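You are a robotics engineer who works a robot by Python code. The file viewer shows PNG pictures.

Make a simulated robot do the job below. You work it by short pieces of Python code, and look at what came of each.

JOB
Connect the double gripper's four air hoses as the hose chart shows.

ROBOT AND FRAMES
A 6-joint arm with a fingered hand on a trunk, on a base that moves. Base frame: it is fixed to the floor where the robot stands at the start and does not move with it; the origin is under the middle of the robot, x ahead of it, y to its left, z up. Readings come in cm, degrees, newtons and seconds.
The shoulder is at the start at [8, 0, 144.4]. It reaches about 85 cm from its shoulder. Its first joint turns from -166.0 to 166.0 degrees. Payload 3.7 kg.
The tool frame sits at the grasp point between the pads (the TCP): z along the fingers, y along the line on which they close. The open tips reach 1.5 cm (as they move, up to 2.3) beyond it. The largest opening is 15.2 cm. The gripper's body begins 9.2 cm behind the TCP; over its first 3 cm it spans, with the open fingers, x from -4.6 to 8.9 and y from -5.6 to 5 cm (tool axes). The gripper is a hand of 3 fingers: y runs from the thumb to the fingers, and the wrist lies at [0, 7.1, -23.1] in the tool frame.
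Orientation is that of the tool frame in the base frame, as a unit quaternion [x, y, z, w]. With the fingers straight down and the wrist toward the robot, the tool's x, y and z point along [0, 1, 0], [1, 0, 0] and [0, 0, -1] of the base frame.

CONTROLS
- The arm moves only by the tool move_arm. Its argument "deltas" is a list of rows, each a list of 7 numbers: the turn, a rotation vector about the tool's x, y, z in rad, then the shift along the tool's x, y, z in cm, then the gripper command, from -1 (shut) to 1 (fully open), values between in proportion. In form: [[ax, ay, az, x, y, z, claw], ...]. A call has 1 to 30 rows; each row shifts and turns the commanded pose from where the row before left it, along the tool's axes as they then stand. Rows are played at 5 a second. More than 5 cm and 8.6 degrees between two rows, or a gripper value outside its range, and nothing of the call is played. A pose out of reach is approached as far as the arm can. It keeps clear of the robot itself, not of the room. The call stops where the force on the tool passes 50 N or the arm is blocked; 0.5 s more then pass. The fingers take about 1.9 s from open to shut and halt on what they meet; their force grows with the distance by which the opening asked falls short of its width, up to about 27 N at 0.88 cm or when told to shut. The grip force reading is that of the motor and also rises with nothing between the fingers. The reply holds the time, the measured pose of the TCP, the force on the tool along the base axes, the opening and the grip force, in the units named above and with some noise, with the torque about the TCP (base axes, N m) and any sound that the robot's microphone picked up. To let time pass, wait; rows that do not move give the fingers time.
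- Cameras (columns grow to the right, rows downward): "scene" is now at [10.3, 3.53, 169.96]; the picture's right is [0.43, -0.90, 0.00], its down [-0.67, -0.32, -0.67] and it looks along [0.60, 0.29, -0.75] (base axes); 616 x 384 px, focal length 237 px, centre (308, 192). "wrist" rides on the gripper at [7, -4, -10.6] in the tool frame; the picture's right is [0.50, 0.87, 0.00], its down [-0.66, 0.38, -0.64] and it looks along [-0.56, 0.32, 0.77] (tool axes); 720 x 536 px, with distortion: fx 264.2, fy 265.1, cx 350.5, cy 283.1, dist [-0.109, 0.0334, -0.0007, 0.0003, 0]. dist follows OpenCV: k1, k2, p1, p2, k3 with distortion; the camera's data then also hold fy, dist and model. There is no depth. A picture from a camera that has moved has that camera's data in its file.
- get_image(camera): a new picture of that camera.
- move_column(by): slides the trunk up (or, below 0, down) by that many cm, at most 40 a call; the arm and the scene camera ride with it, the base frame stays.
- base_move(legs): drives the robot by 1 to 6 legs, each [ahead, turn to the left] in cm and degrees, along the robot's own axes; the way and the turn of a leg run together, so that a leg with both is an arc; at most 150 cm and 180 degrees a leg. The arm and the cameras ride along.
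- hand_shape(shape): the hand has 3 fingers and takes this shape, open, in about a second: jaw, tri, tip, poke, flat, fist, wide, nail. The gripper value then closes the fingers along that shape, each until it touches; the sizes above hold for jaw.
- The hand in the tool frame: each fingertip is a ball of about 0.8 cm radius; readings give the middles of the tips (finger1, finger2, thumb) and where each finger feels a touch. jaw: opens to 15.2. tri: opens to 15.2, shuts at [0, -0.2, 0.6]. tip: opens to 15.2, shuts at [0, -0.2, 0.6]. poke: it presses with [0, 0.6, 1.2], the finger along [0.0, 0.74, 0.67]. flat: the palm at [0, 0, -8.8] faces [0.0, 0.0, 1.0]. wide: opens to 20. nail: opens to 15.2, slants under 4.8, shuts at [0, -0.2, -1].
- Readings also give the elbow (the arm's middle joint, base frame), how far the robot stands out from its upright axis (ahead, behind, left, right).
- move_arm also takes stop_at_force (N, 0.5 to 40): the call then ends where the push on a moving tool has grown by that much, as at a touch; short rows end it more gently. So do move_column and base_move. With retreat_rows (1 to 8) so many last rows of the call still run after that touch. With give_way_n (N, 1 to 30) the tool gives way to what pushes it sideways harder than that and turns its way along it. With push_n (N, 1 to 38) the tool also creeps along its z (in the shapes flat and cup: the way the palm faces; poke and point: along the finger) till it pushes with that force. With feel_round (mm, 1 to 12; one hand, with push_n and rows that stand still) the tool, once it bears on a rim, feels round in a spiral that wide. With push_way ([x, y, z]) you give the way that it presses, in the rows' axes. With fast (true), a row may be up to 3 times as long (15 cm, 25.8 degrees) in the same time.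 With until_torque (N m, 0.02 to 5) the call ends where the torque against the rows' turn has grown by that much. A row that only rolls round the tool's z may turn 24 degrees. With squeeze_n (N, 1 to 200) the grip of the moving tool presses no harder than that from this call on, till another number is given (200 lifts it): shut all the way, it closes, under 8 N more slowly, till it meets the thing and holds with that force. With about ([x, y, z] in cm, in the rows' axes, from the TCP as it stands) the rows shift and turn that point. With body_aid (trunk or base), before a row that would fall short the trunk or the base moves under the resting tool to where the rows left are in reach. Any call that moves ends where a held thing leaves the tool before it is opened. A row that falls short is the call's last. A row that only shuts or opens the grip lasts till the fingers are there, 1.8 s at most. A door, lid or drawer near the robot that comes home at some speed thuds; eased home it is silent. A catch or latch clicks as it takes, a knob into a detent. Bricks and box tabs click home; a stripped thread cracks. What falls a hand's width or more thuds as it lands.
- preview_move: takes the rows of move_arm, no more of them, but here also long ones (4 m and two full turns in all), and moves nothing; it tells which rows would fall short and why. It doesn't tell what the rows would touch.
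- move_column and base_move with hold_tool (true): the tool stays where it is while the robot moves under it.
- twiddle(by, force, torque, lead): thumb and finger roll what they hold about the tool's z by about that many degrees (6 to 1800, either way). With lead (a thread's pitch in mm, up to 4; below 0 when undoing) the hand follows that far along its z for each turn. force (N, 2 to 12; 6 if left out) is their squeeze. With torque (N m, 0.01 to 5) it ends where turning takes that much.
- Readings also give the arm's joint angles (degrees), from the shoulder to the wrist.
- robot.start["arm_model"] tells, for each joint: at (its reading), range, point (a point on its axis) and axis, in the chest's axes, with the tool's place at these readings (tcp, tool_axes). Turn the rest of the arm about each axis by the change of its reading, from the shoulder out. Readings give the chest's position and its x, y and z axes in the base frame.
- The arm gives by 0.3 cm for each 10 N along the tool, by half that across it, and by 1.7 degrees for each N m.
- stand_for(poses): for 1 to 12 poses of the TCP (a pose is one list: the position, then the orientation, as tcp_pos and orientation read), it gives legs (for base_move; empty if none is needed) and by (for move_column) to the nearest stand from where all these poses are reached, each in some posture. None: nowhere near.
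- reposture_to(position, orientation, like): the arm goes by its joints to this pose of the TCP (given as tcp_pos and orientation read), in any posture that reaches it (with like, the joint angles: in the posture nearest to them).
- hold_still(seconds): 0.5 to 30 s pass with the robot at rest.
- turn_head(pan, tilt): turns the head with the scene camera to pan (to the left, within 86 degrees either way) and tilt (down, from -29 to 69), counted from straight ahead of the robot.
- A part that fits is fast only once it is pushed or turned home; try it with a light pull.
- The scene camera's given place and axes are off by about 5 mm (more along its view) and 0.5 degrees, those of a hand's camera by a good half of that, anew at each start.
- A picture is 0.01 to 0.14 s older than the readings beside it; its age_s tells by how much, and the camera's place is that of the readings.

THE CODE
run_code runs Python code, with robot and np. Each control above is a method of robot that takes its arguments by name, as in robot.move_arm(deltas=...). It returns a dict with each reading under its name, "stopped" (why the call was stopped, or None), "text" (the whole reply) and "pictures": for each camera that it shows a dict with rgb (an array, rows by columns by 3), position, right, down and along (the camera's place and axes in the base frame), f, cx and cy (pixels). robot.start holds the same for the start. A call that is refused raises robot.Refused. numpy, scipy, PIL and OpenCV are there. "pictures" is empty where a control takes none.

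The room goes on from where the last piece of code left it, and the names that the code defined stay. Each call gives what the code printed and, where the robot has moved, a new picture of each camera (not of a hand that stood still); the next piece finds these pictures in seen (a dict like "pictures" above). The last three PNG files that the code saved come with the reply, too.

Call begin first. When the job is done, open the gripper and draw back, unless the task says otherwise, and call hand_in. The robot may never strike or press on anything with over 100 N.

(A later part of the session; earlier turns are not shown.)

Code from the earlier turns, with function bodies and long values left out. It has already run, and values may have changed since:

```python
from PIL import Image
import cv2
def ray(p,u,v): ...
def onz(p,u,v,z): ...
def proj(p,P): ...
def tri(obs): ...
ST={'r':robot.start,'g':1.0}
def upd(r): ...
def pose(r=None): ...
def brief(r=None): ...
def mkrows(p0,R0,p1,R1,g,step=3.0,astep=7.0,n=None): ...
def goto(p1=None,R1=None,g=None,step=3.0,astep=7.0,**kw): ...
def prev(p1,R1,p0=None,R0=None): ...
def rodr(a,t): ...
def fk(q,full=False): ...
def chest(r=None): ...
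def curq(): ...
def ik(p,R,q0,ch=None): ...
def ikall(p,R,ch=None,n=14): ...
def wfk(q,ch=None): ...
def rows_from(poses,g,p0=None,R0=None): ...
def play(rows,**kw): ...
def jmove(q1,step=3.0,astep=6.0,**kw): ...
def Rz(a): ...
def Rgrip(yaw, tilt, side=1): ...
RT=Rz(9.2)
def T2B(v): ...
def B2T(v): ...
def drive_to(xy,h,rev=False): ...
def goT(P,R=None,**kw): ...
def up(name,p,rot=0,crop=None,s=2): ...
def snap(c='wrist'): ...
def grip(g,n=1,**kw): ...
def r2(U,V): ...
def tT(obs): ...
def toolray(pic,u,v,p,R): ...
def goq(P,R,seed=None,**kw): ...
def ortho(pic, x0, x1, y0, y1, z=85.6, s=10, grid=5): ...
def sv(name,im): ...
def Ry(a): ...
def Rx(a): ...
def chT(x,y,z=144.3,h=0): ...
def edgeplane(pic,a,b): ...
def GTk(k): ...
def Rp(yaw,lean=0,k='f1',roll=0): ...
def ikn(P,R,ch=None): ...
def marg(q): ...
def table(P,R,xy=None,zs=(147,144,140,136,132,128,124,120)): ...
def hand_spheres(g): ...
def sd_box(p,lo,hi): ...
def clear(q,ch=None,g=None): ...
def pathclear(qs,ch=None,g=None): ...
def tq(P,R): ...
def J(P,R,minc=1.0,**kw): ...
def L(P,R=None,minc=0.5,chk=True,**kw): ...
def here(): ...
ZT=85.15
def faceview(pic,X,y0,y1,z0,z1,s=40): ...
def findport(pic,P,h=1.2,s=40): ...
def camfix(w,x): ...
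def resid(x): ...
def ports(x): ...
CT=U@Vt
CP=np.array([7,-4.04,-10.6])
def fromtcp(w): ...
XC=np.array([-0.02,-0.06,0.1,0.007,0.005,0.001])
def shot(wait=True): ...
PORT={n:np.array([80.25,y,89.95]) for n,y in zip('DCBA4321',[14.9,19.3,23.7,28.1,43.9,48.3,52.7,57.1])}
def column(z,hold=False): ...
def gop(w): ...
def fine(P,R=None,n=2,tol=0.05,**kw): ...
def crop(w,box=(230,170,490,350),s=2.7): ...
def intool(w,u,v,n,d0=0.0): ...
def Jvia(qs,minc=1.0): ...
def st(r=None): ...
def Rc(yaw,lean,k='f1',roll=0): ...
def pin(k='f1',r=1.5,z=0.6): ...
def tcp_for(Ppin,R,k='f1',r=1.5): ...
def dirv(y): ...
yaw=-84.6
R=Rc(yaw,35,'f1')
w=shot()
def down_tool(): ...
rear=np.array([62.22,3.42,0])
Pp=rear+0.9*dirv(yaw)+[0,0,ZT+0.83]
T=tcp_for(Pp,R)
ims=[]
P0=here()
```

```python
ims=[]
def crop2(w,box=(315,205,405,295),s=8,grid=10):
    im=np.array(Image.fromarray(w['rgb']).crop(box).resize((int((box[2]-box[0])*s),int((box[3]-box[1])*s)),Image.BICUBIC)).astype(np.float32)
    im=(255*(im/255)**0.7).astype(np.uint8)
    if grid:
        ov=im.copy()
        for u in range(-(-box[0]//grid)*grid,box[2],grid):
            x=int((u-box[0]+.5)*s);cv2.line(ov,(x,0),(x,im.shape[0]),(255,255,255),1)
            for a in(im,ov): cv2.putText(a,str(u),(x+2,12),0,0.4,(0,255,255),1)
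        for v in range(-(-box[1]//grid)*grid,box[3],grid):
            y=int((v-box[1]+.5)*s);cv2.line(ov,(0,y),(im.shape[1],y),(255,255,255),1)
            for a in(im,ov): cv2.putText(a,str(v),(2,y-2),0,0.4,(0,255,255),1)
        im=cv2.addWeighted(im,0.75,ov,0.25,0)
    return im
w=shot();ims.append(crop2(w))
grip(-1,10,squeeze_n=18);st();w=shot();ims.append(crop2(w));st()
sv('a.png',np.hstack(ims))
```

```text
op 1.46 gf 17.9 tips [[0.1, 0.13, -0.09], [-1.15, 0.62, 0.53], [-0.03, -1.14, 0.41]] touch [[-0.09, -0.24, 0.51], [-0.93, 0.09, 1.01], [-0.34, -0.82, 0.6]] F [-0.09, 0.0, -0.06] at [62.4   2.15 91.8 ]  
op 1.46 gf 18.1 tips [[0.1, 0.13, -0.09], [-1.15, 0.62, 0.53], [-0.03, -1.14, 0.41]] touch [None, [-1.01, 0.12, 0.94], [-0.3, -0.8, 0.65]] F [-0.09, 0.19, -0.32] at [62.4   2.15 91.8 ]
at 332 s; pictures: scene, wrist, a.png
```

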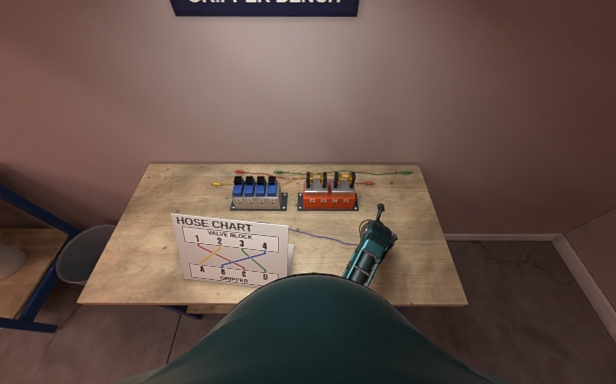

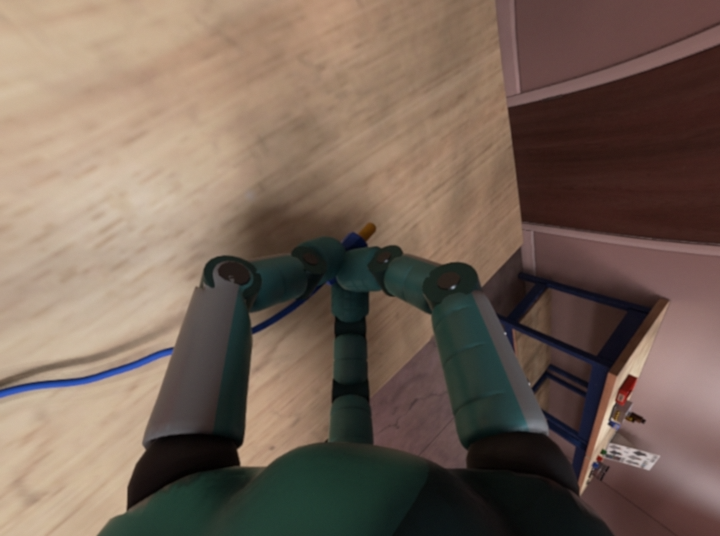

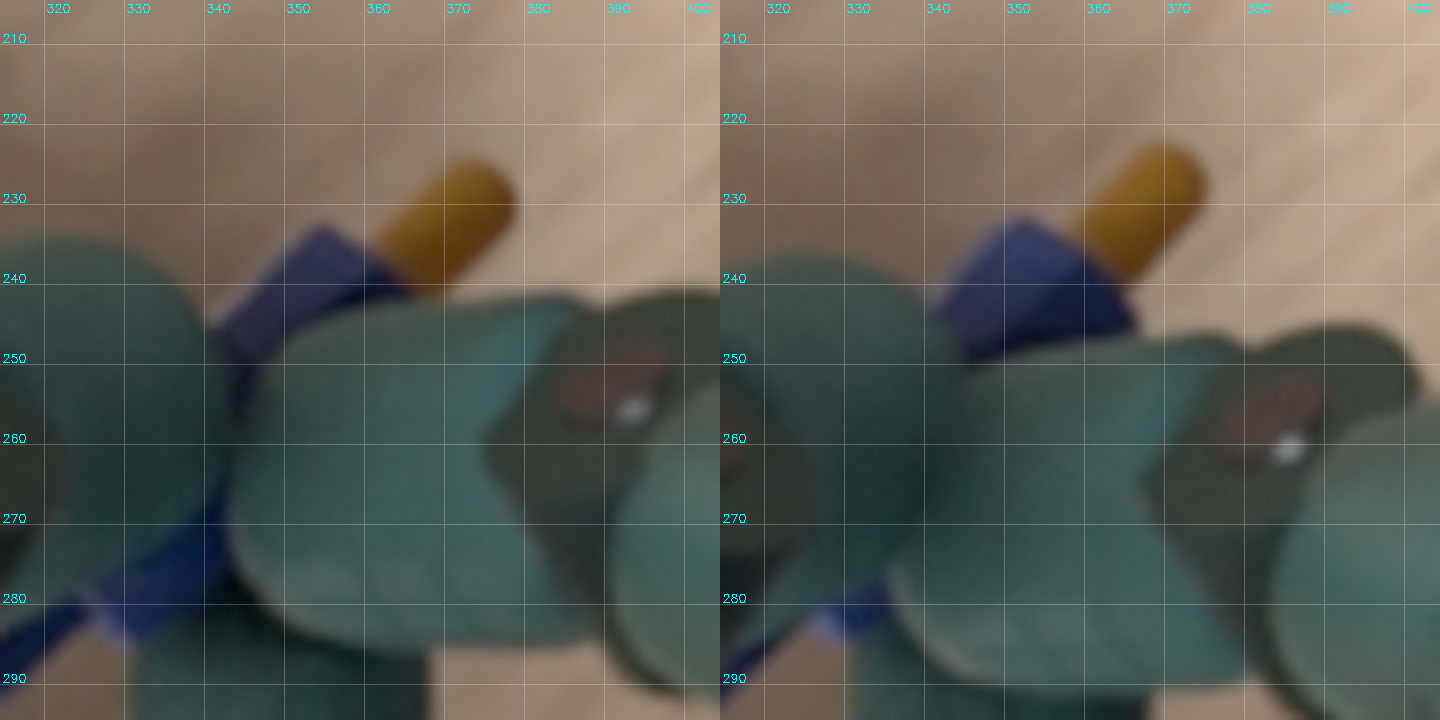

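```python
KF='f1'
def Gc(k=None):
    d=-GTk(k or KF)[0];gz=np.array([0,0,-1.]);return np.array([d,np.cross(gz,d),gz])  # rows: front, left, up (lean 0) in tool coords
G=Gc()
def camtool(w):
    # camera in tool frame, from the nominal mount and the calibration
    o=dict(w);o['position']=CP.copy();o['right'],o['down'],o['along']=CT.T;return camfix(o,XC)
CAMT=camtool(w)
def onplane(u,v,gy):
    o,d=ray(CAMT,u,v);return G@(o+d*(gy-o@G[1])/(d@G[1]))
for gy in (-0.3,-0.15,0,0.15,0.3):
    a=onplane(372,225.5,gy);b=onplane(326,281,0);d=a-b
    print(gy,a,b,np.linalg.norm(d),'pitch',np.degrees(np.arctan2(-d[2],d[0])),'yaw',np.degrees(np.arcsin(d[1]/np.linalg.norm(d))))
print([G@np.array(t) for t in ST['r']['fingertips']],[G@np.array(t) for t in ST['r']['touch'] if t])
# check with the plug on the table before closing: tip px (375,228), rear (322,280)
print(onplane(375,228,0),onplane(323,279,0))
S=seen['scene'];uv=proj(S,pose()[0])[0];print(uv);up('a.png',S,0,(int(uv[0])-40,int(uv[1])-30,int(uv[0])+40,int(uv[1])+30),10)
```

```text
-0.3 [ 1.43 -0.3  -4.24] [-1.43  0.   -0.28] 4.894816431144861 pitch 54.15114356381333 yaw -3.513821931302599
-0.15 [ 1.48 -0.15 -3.94] [-1.43  0.   -0.28] 4.678776177861873 pitch 51.44844415558947 yaw -1.8371983459682018
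0 [ 1.54  0.   -3.64] [-1.43  0.   -0.28] 4.47849142627405 pitch 48.499844365075475 yaw -1.4203687709678742e-15
0.15 [ 1.59  0.15 -3.34] [-1.43  0.   -0.28] 4.296166278515413 pitch 45.28807506796286 yaw 2.000880199715439
0.3 [ 1.64  0.3  -3.03] [-1.43  0.   -0.28] 4.134177576599261 pitch 41.79928873004353 yaw 4.161373041256575
[array([ 0.15, -0.06,  0.09]), array([-0.69, -1.11, -0.53]), array([-0.6 ,  0.97, -0.41])] [array([-0.81, -0.61, -0.94]), array([-0.66,  0.54, -0.65])]
[ 1.7   0.   -3.18] [-1.65 -0.   -0.59]
[386.26 243.24]
at 332 s; pictures: a.png
```

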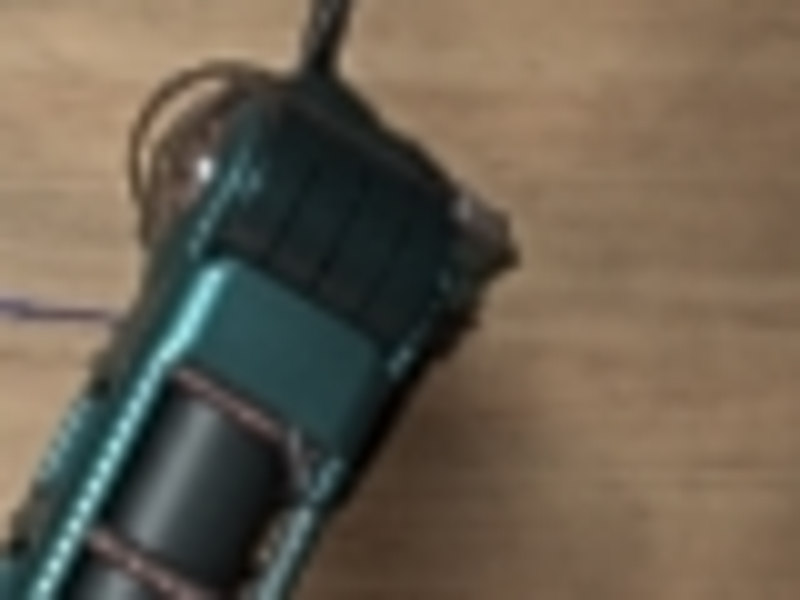

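```python
def plugpose(tip_uv,rear_uv,gy_rear=0.0,Lp=4.25):
    b=onplane(*rear_uv,gy_rear);best=None
    for gy in np.arange(-0.8,0.8,0.01):
        a=onplane(*tip_uv,gy);e=abs(np.linalg.norm(a-b)-Lp)
        if best is None or e<best[0]: best=(e,a)
    a=best[1];d=(a-b)/np.linalg.norm(a-b)
    print('tip',a,'pitch %.1f yaw %.1f'%(np.degrees(np.arctan2(-d[2],d[0])),np.degrees(np.arcsin(d[1]))))
    return G.T@a,G.T@d
def Rins(ax,roll=0,yaw=0,pitch=0):
    # tool orientation that puts the plug axis (tool coords) along +X'
    up_=G[2]*1.0+G[0]*0.8;up_=up_-ax*(ax@up_)
    l=G[1]-ax*(ax@G[1]);l/=np.linalg.norm(l);M=np.array([ax,l,np.cross(ax,l)])
    return RT@Rz(yaw)@Ry(pitch)@Rx(roll)@M
def tipgoal(Ptip,R): return np.array(Ptip,float)-B2T(R@TIP)
def tipnow():
    p,R=pose();return B2T(p+R@TIP)
TIP,AX=plugpose((372,225.5),(326,281))
RI=Rins(AX)
T=tipgoal(PORT['B']+[-2.5,0,0],RI);print(T,table(T,RI),clear(tq(tipgoal(PORT['B']+[1.2,0,0],RI),RI)))
L([66,10,93],Rc(-45,40,'f1'),step=1.5,astep=4);st()
L(T+[-2,0,1],RI,step=1.5,astep=4);st()
L(T,RI,step=1,chk=False);fine(T,RI);st()
w=shot();sv('a.png',crop2(w,(300,170,440,300),7))
print(proj(w,T2B(PORT['B'])))
```

```text
tip [ 1.61  0.19 -3.26] pitch 44.4 yaw 2.6
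[74.32 23.66 91.15] 147:34(e80) 144:29(e87) 140:22(e95) 136:15(e102) 132:9(e108) 128:3(e113) 124:-3(e117) 120:-9(e121) {'table': 4.331905834114122, 'wall': 26.704477054791337, 'grip': 0.4044770547913401, 'gripjaw': 1.4090075787166394, 'gripfing': 2.5890332070258437, 'valve': 11.728968221395926, 'valve2': 11.150982716835575, 'valve3': 12.768023401851083, 'chart': 9.483822694043443}
op 1.4 gf 18.0 tips [[0.06, 0.01, -0.16], [-1.15, 0.62, 0.53], [-0.03, -1.14, 0.41]] touch [None, [-1.02, 0.04, 1.03], [-0.26, -0.81, 0.6]] F [0.2, -0.6, -0.2] at [66.21 10.03 92.91]  
op 1.39 gf 15.6 tips [[0.06, 0.01, -0.16], [-1.13, 0.65, 0.41], [-0.03, -1.14, 0.41]] touch [None, [-0.99, 0.13, 0.98], [-0.25, -0.8, 0.59]] F [-0.2, -0.5, -1.2] at [72.19 23.59 92.16]  
op 1.29 gf 7.9 tips [[0.41, 0.25, 0.14], [-1.1, 0.64, 0.47], [-0.04, -1.3, 0.5]] touch [None, [-1.08, 0.06, 1.15], [-0.38, -0.93, 0.68]] F [-0.6, -0.4, -0.9] at [74.29 23.77 91.23]  
[[396.14 194.65]]
at 340 s; pictures: scene, wrist, a.png
```

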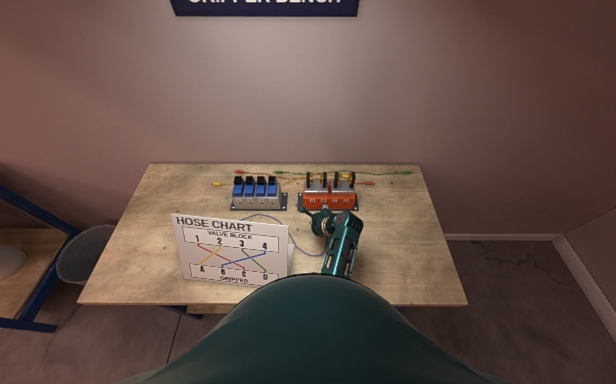

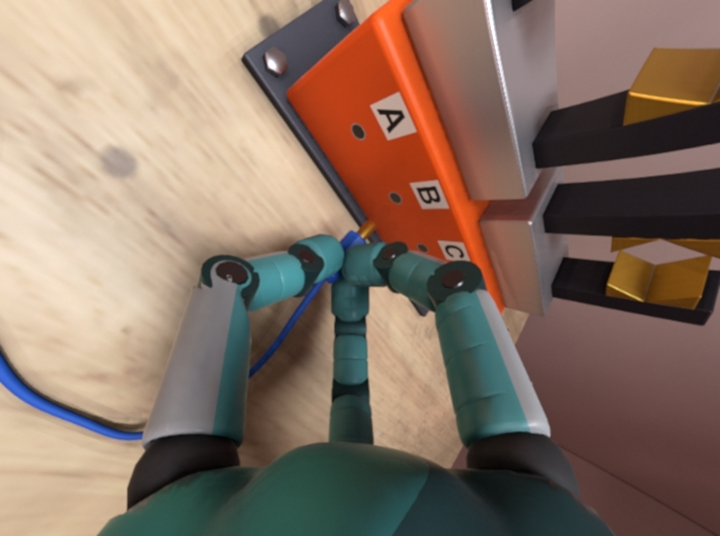

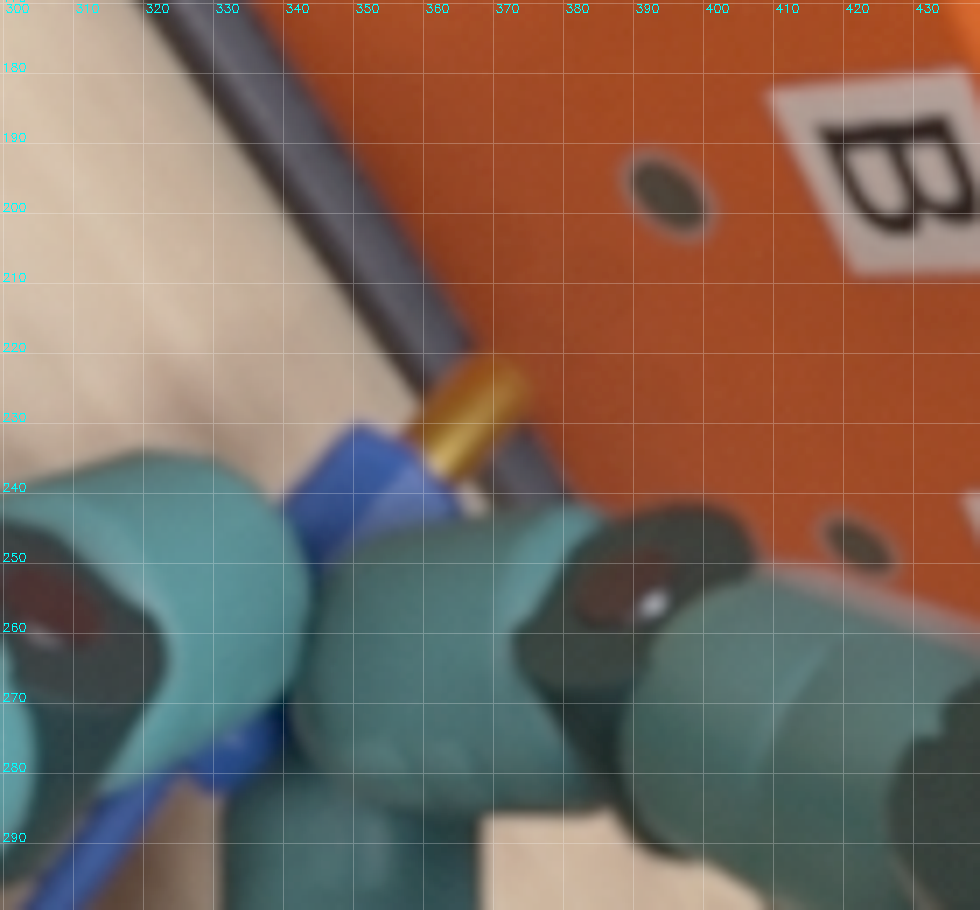

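```python
def onface(w,u,v,X=80.25):
    o,d=ray(w,u,v);o=B2T(o);d=B2T(d);return o+d*(X-o[0])/d[0]
def wt(w):
    # picture with its pose taken from the TCP reading
    o=dict(w);o['position']=w['p']+w['R']@CAMT['position']
    for k in('right','down','along'): o[k]=w['R']@CAMT[k]
    return o
def seeports(w,ns,X=80.25):
    w=wt(w);out={}
    for n in ns:
        Q,_=findport(w,np.r_[X,PORT[n][1:]])
        if Q is not None: out[n]=Q-PORT[n]
    return out
print(seeports(w,'ABC'),onface(wt(w),395,197.5))
TIP,AX=plugpose((371,223.5),(326,278.5))
RI=Rins(AX)
dP=seeports(w,'B')['B']
T=tipgoal(PORT['B']+dP+[-0.5,0,0],RI)
L(T,RI,step=0.7,chk=False);fine(T,RI,n=1);st()
w=shot();sv('a.png',crop2(w,(320,185,410,290),9));print(seeports(w,'ABC'),tipnow(),proj(wt(w),T2B(PORT['B']+dP)))
```

```text
{'A': array([ 0.  ,  0.02, -0.06]), 'B': array([ 0.  ,  0.04, -0.03]), 'C': array([ 0.  ,  0.1 , -0.01])} [80.25 23.75 89.92]
tip [ 1.57  0.22 -3.48] pitch 44.6 yaw 3.0
op 1.39 gf 8.2 tips [[0.41, 0.25, 0.14], [-1.08, 0.58, 0.46], [-0.04, -1.3, 0.5]] touch [None, [-1.01, 0.08, 1.06], [-0.45, -0.82, 0.73]] F [0.4, -0.6, -0.2] at [76.35 23.71 91.27]  
{'A': array([ 0.  , -0.09, -0.13]), 'B': array([ 0.  , -0.08, -0.04]), 'C': array([ 0.  ,  0.73, -0.97])} [79.92 23.74 89.89] [[374.43 219.69]]
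at 343 s; pictures: scene, wrist, a.png
```

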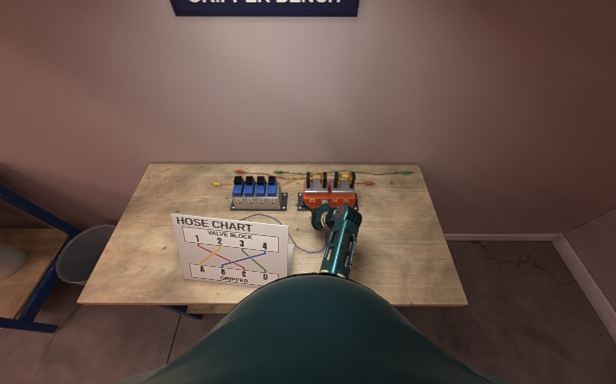

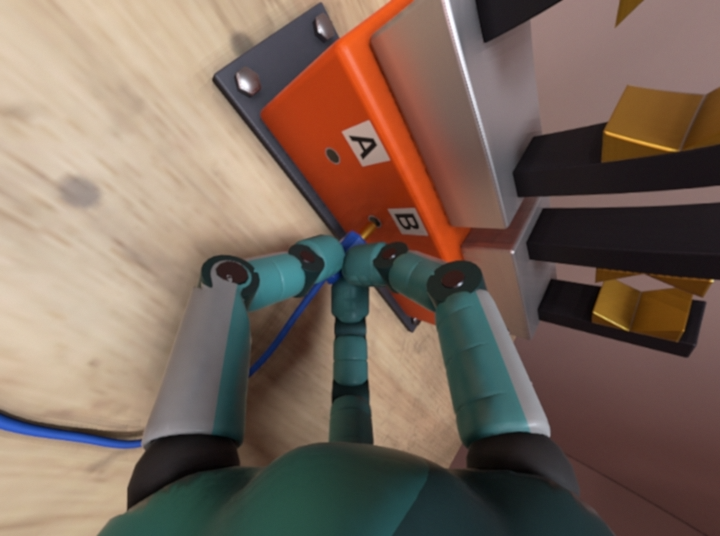

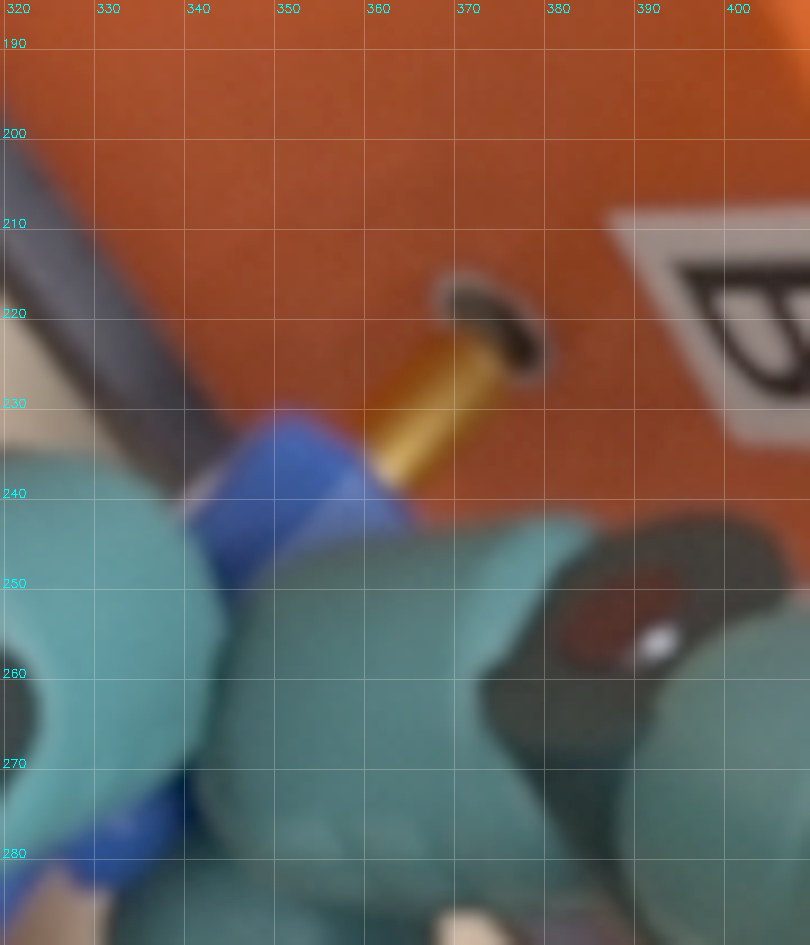

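```python
def shiftT(d,n=1,**kw):
    p,R=pose();v=R.T@T2B(d)/n
    r=upd(robot.move_arm(deltas=[[0,0,0]+[float(x) for x in v]+[ST['g']]]*n,**kw));return r
def stt():
    r=ST['r'];F=B2T(r.get('mean force',r['force']))
    print('tip',tipnow(),'F',F,'op',r['opening'],'gf',r['grip_force'],'touch',r.get('touch'),(r['stopped'] or '')[:70],[l for l in r['text'].split('\n') if l.split(':')[0] not in KEYS])
KEYS={'clock','tcp_pos','orientation','force','mean force','moment','opening','grip_force','shape','fingertips','touch','joint angles','elbow',"joints allow a turn about the tool's z of",'trunk travel left (down, up)','robot x, y, heading','stands out','chest position','chest axes','head pan, tilt'}
shiftT([1.0,0,0],10,stop_at_force=2.5);stt()
w=shot();stt();sv('a.png',crop2(w,(320,185,410,290),9))
```

```text
tip [80.64 23.69 89.87] F [-0.84  0.44 -0.6 ] op 1.42 gf 10.6 touch [None, [-1.02, 0.1, 1.02], [-0.37, -0.78, 0.69]] stopped in row 9: the force on the tool changed by as much as was aske ["stopped in row 9: the force on the tool changed by as much as was asked; the commanded pose now lies on the row's line, as far along as the tool got"]
tip [80.62 23.69 89.86] F [-1.06 -0.24 -0.52] op 1.39 gf 8.3 touch [None, [-1.07, 0.19, 1.1], [-0.37, -0.97, 0.7]]  []
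at 346 s; pictures: scene, wrist, a.png
```

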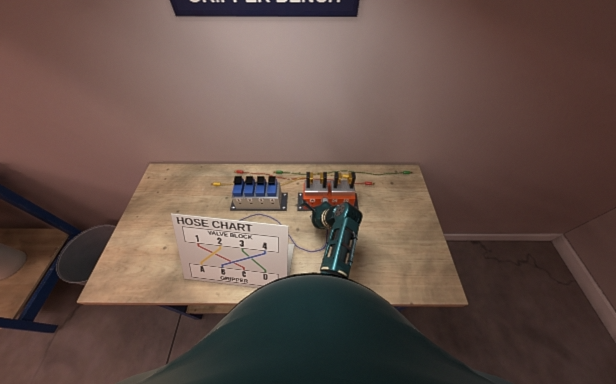

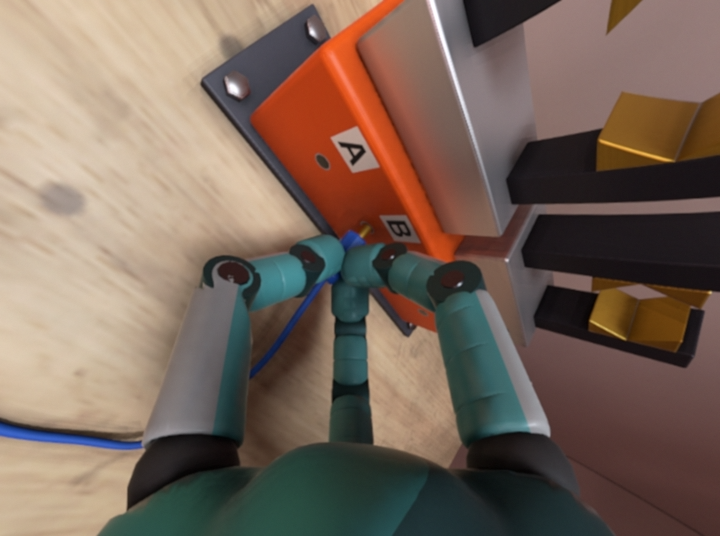

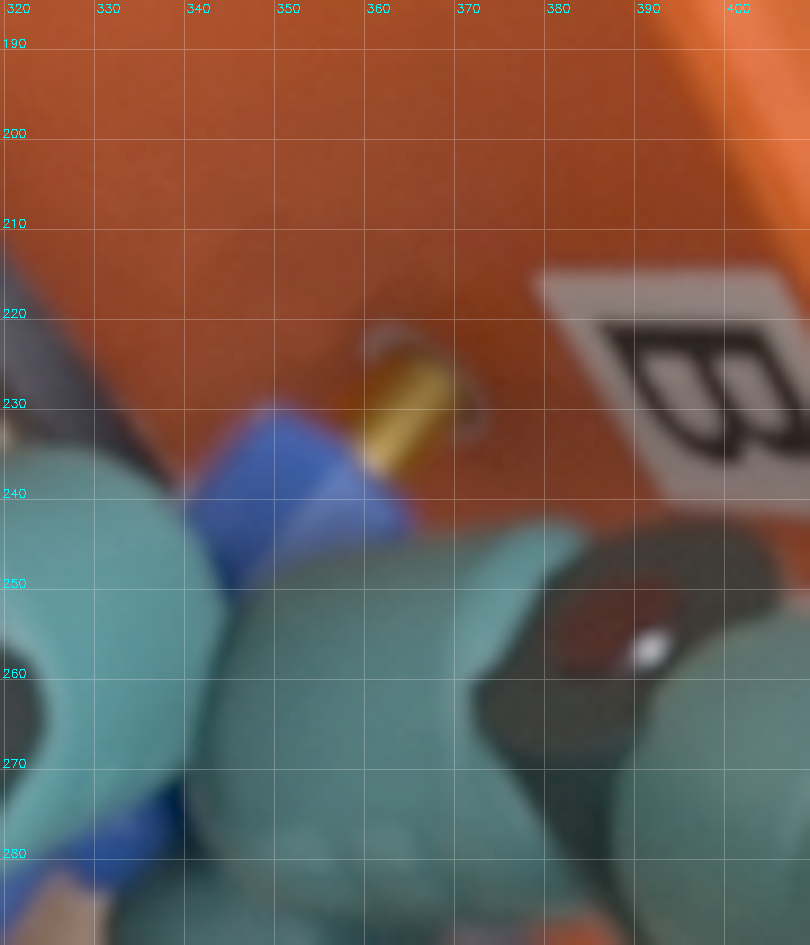

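```python
KEYS|={'stopped in row %d'%i for i in range(40)}
ims=[]
for i in range(3):
    shiftT([0.35,0,0],4,stop_at_force=8);stt()
    w=shot();stt();ims.append(crop2(w,(325,200,395,290),6.5))
sv('a.png',np.hstack(ims))
```

```text
tip [80.88 23.71 90.01] F [0.44 0.23 0.8 ] op 0.5 gf 7.9 touch [None, [-0.43, 0.23, 1.13], None] stopped in row 4: the held thing left the tool; the commanded pose is  []
tip [80.86 23.78 90.  ] F [-0.12 -0.06  0.31] op 0.64 gf 0.1 touch None  []
tip [81.35 23.69 90.04] F [-0.4   0.67  0.4 ] op 0.0 gf 17.8 touch None  []
tip [81.3  23.69 90.03] F [ 0.02 -0.39 -0.08] op 0.0 gf 18.0 touch None  []
tip [81.66 23.78 89.98] F [-1.02 -0.04 -0.4 ] op 0.0 gf 17.8 touch None  []
tip [81.64 23.79 89.98] F [ 0.47  0.13 -0.04] op 0.0 gf 17.6 touch None  []
at 352 s; pictures: scene, wrist, a.png
```

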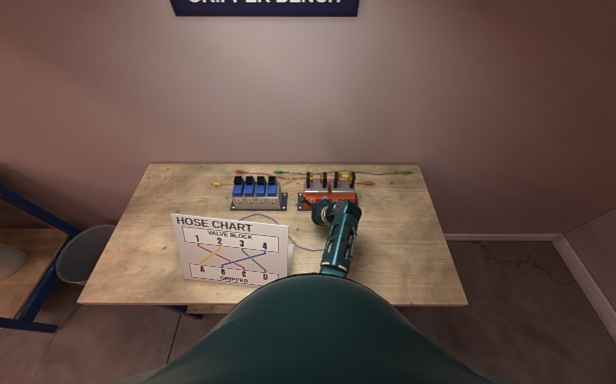

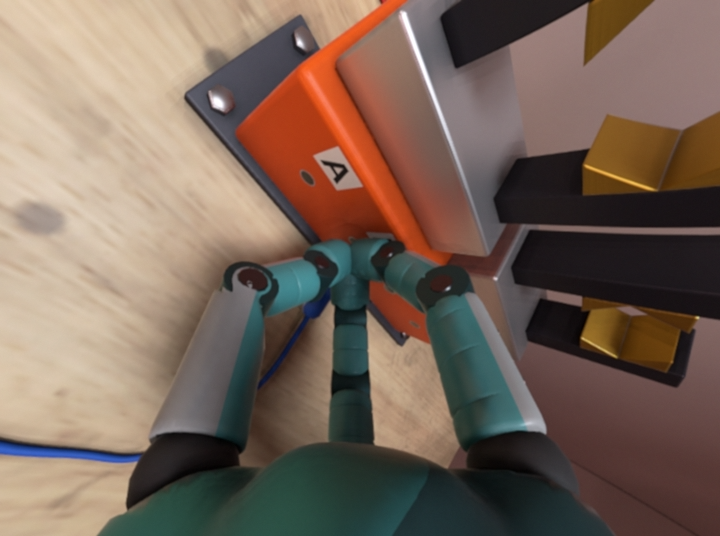

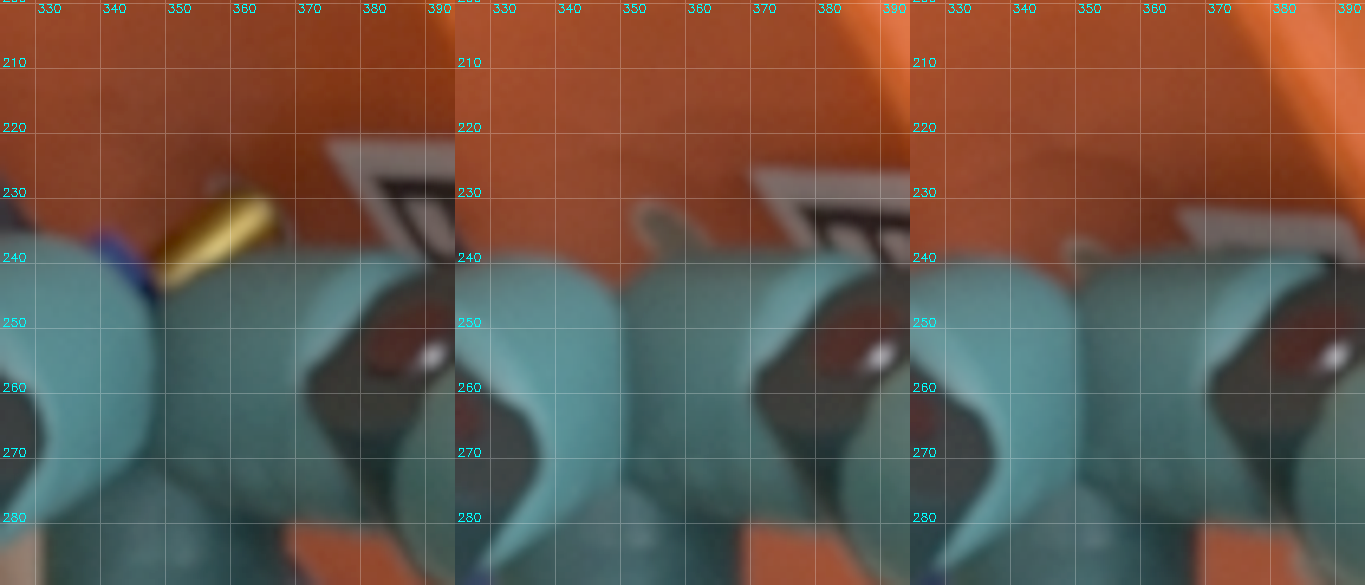

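```python
shiftT([-4,0,3],4)
grip(gop(9),2,squeeze_n=8)
L([70,21,96],Rc(0,30,'f1'))
w=shot();sv('a.png',ortho(w,54,82,8,48,z=85.8,s=32,grid=2))
```

```text
at 357 s; pictures: scene, wrist, a.png
```

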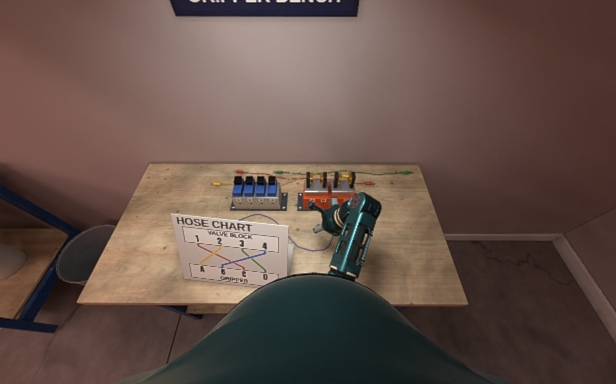

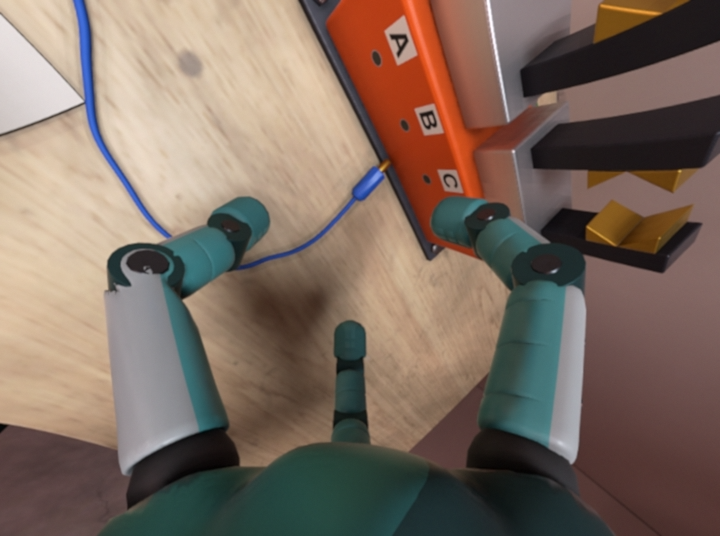

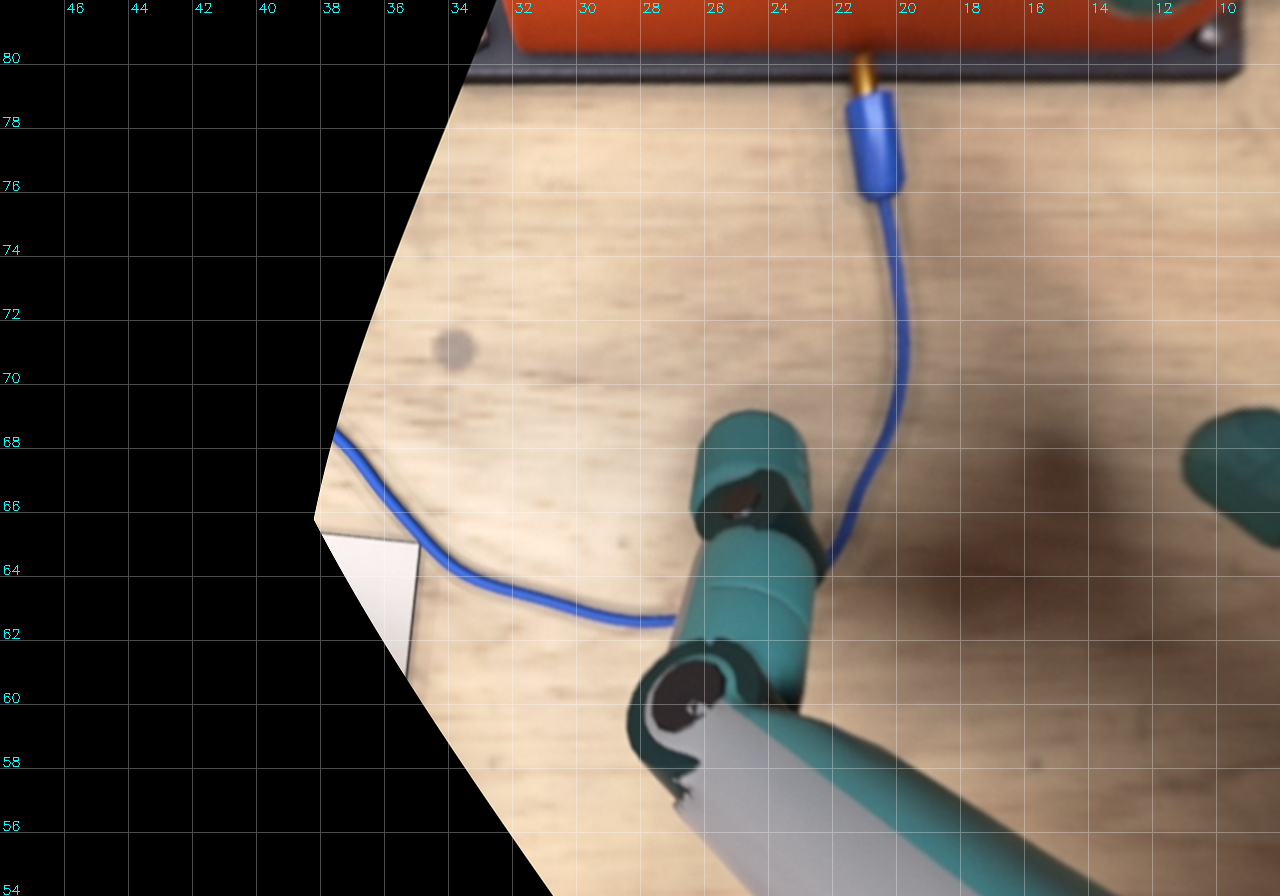

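```python
def hover(rear,yaw,lean=38,k='f1',d=1.1,h=3.0,op=5,roll=0):
    R=Rc(yaw,lean,k,roll);Pp=np.r_[rear[:2],0]+d*dirv(yaw)+[0,0,ZT+0.83];T=tcp_for(Pp,R,k)
    return T,R
def plugview(w,rear,yaw,s=80,half=4.5):
    c=np.r_[rear[:2],0]+1.5*dirv(yaw)
    x0,x1,y0,y1=c[0]-half,c[0]+half,c[1]-half,c[1]+half
    im=ortho(wt(w),x0,x1,y0,y1,z=ZT+0.62,s=s,grid=1)
    im=(255*(im/255.)**0.75).astype(np.uint8)
    def px(P): return (int((y1-P[1])*s),int((x1-P[0])*s))
    r=np.r_[rear[:2],0]
    for a in (0,3.0,4.25): cv2.circle(im,px(r+a*dirv(yaw)),4,(0,255,0),-1)
    cv2.line(im,px(r),px(r+4.25*dirv(yaw)),(0,255,0),1)
    return im
rear=[75.8,20.45];yaw=7
T,R=hover(rear,yaw,40)
grip(gop(5),2)
L(T+[-2,0,3],R,chk=False);fine(T+[-2,0,3],R)
w=shot();sv('a.png',plugview(w,rear,yaw))
```

```text
at 361 s; pictures: scene, wrist, a.png
```

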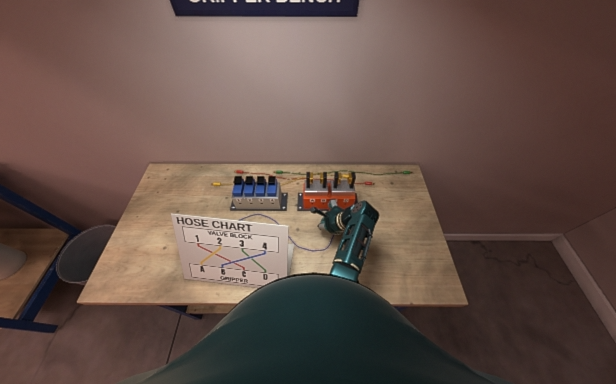

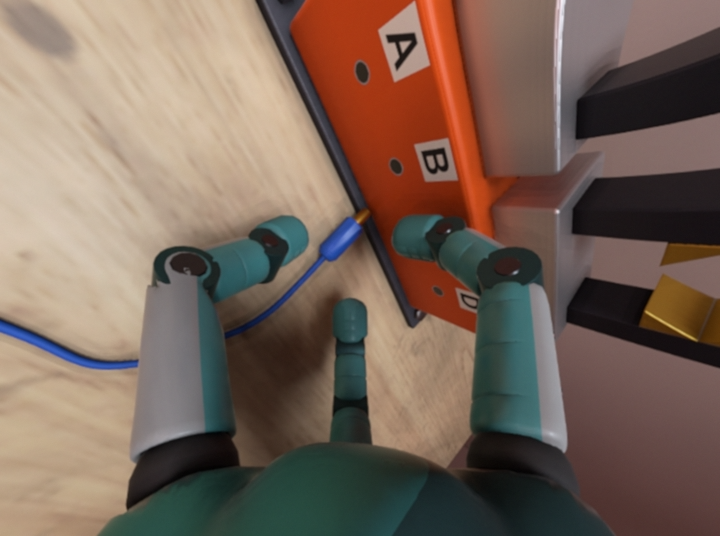

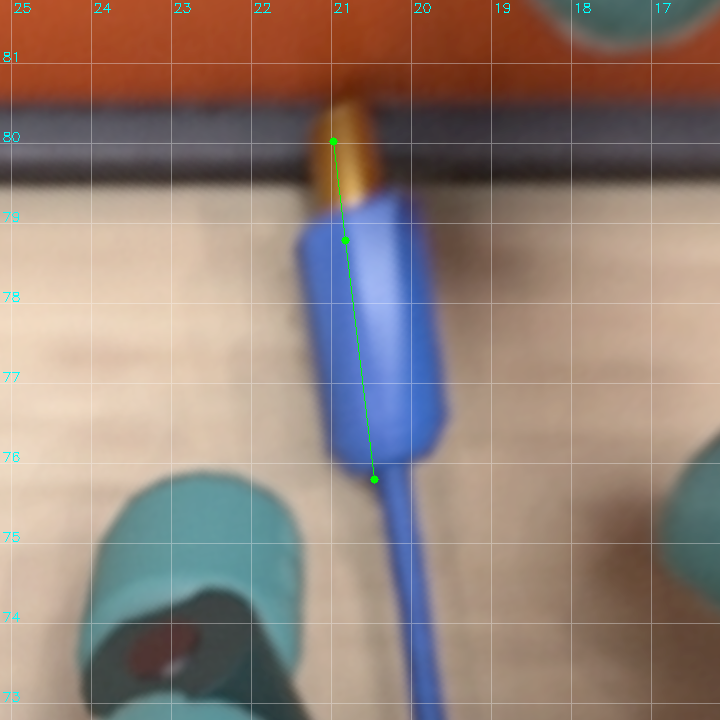

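```python
class Lost(Exception): pass
def chk():
    s=ST['r']['stopped']
    if s and 'left the tool' in s: raise Lost(s)
def gt():
    r=ST['r'];f=lambda t:None if t is None else (G@np.array(t)).round(2).tolist()
    print('  G tips',[f(t) for t in r['fingertips']],'touch',[f(t) for t in (r.get('touch') or [])],'op',r['opening'],'gf',r['grip_force'],'F',B2T(r.get('mean force',r['force'])),'z %.2f'%r['tcp_pos'][2])
def pick(rear,yaw,lean=38,k='f1',d=1.0,press=6,sq=8,op=2.6,roll=0):
    T,R=hover(rear,yaw,lean,k,d,roll=roll)
    grip(gop(op),2)
    L(T+[0,0,1.6],R,chk=False,step=1.5);fine(T+[0,0,1.4],R)
    L(T+[0,0,-0.3],R,chk=False,step=0.15,stop_at_force=3);print(here()-T);gt()
    ims=[crop(shot(False))]
    grip(gop(2.1),6,push_n=press,push_way=down_tool());gt()
    grip(gop(2.1),5,push_n=press,push_way=down_tool());gt();ims.append(crop(shot(False)))
    grip(-1,6,squeeze_n=sq);gt();ims.append(crop(shot(False)))
    return ims
def lift(dz=3.0,back=0):
    shiftT([0,0,0.9],3);chk();gt()
    shiftT([-back,0,dz-0.9],4);chk();gt()
ims=pick([75.95,20.27],9.5,40,d=1.0)
lift(3.5,1.5);w=shot(False);ims.append(crop(w))
sv('a.png',np.vstack([np.hstack(ims[:2]),np.hstack(ims[2:])]));sv('b.png',crop2(w))
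```

```text
STOP stopped in row 11: the force on the tool changed by as much as was asked; the commanded pose now lies on the row's line, as far along as the tool got
off by [-0.15  0.05  0.55] 0.5
[-0.14  0.07  0.25]
  G tips [[2.18, -0.04, -0.58], [-1.12, -1.79, -0.6], [-1.08, 1.83, -0.53]] touch [[4.56, -0.06, 0.25], None, None] op 2.61 gf 0.1 F [-1.25 -0.2  -0.9 ] z 87.17
  G tips [[1.25, -0.05, -0.3], [-0.71, -1.19, -0.43], [-0.83, 1.42, -0.51]] touch [[0.93, -0.19, -1.08], [-0.88, -0.59, -0.51], [-0.94, 0.96, -0.82]] op 2.19 gf 4.8 F [-0.48 -0.57  5.83] z 86.90
  G tips [[1.31, -0.04, -0.37], [-0.73, -1.33, -0.55], [-0.83, 1.42, -0.51]] touch [[0.94, -0.14, -1.07], [-0.91, -0.68, -0.58], [-1.02, 0.97, -1.01]] op 2.13 gf 2.4 F [-0.09  0.28  5.79] z 86.89
  G tips [[1.35, -0.13, -0.31], [-0.67, -1.23, -0.38], [-0.83, 1.23, -0.43]] touch [[1.04, -0.22, -1.12], [-0.71, -0.58, -0.51], [-0.98, 0.84, -0.73]] op 2.08 gf 8.0 F [-0.52  0.32  5.74] z 86.87
  G tips [[1.35, -0.13, -0.31], [-0.72, -1.23, -0.36], [-0.87, 1.46, -0.45]] touch [[1.1, -0.02, -1.09], [-0.83, -0.55, -0.53], [-0.84, 0.79, -0.59]] op 2.05 gf 6.2 F [-0.03 -0.2   0.  ] z 87.32
  G tips [[1.35, -0.13, -0.31], [-0.72, -1.23, -0.36], [-0.87, 1.46, -0.45]] touch [[1.02, 0.03, -1.18], [-0.84, -0.56, -0.54], [-0.93, 0.75, -0.58]] op 2.06 gf 5.7 F [-0.39 -0.54 -0.5 ] z 90.11
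at 375 s; pictures: scene, wrist, a.png, b.png
```

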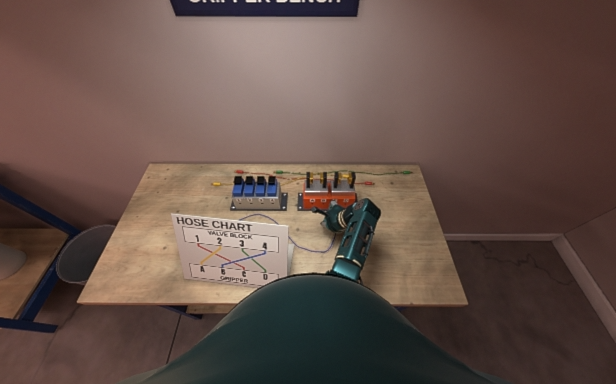

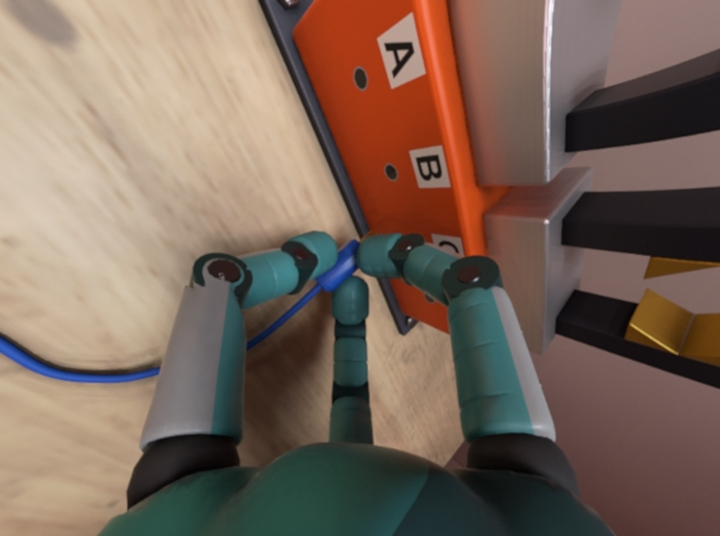

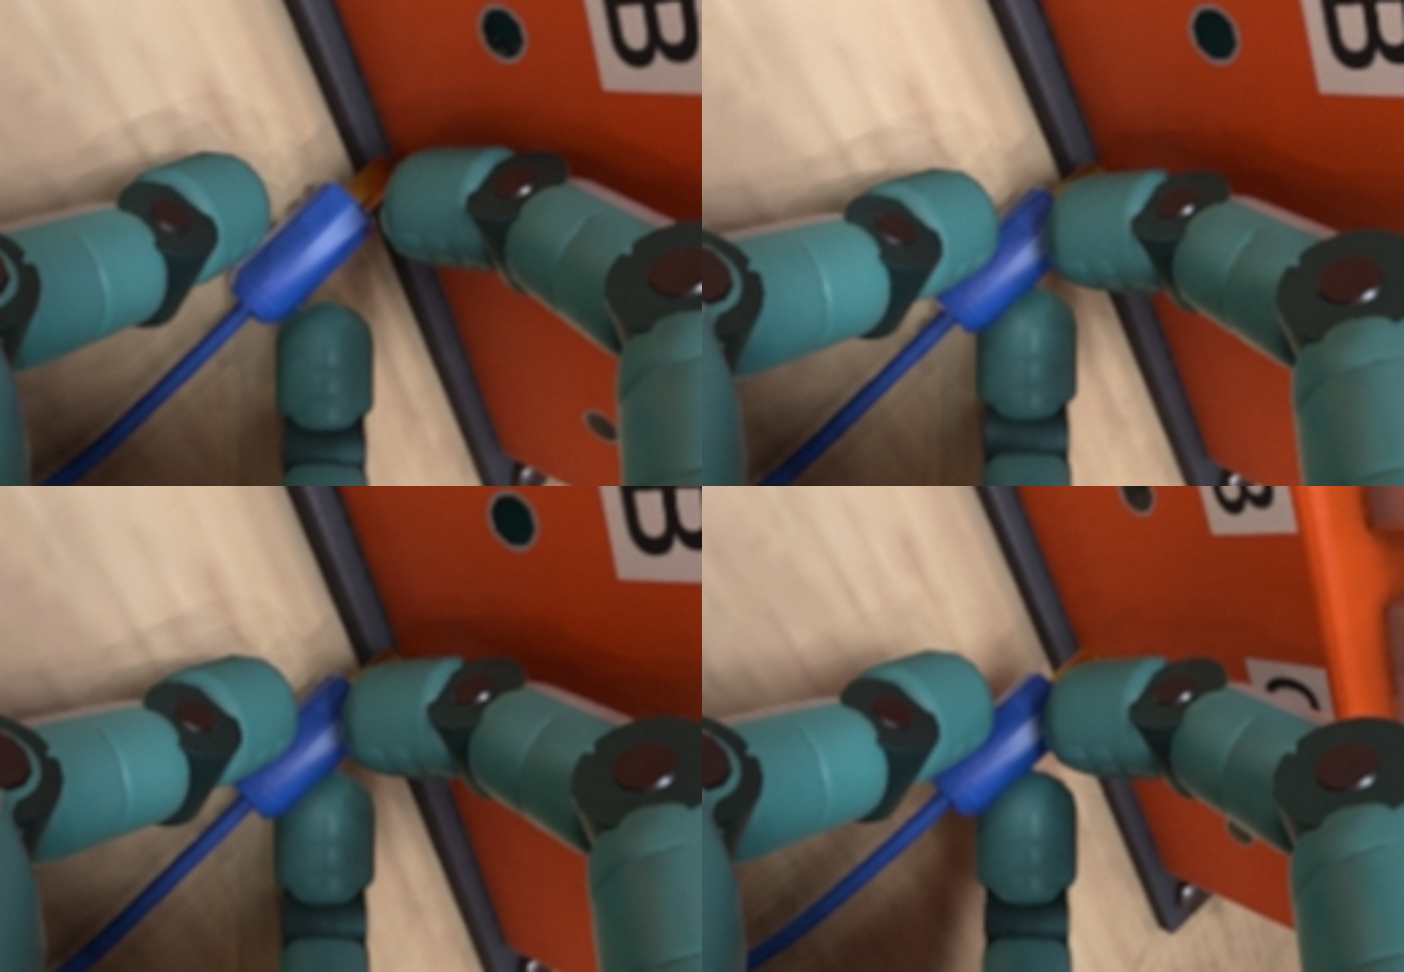

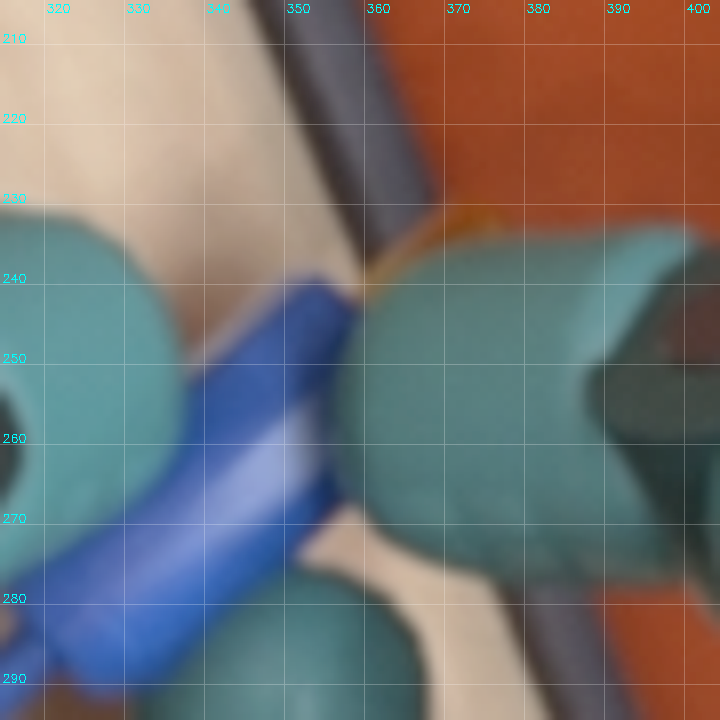

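```python
grip(-1,5);gt();ims=[crop2(shot(False),(305,210,395,300))]
grip(-1,8,squeeze_n=12);gt();w=shot(False);ims.append(crop2(w,(305,210,395,300)))
sv('a.png',np.hstack(ims))
```

```text
G tips [[1.35, -0.13, -0.31], [-0.63, -1.27, -0.52], [-0.75, 1.34, -0.53]] touch [[1.12, -0.07, -1.18], [-0.74, -0.61, -0.56], [-0.94, 0.76, -0.69]] op 1.81 gf 6.2 F [ 0.08 -0.07 -0.11] z 90.08
  G tips [[1.22, 0.02, -0.44], [-0.62, -1.24, -0.37], [-0.8, 1.36, -0.48]] touch [[1.07, -0.01, -1.26], [-0.86, -0.57, -0.61], [-0.88, 0.76, -0.69]] op 1.88 gf 9.2 F [-0.    0.06 -0.01] z 90.07
at 378 s; pictures: scene, wrist, a.png
```

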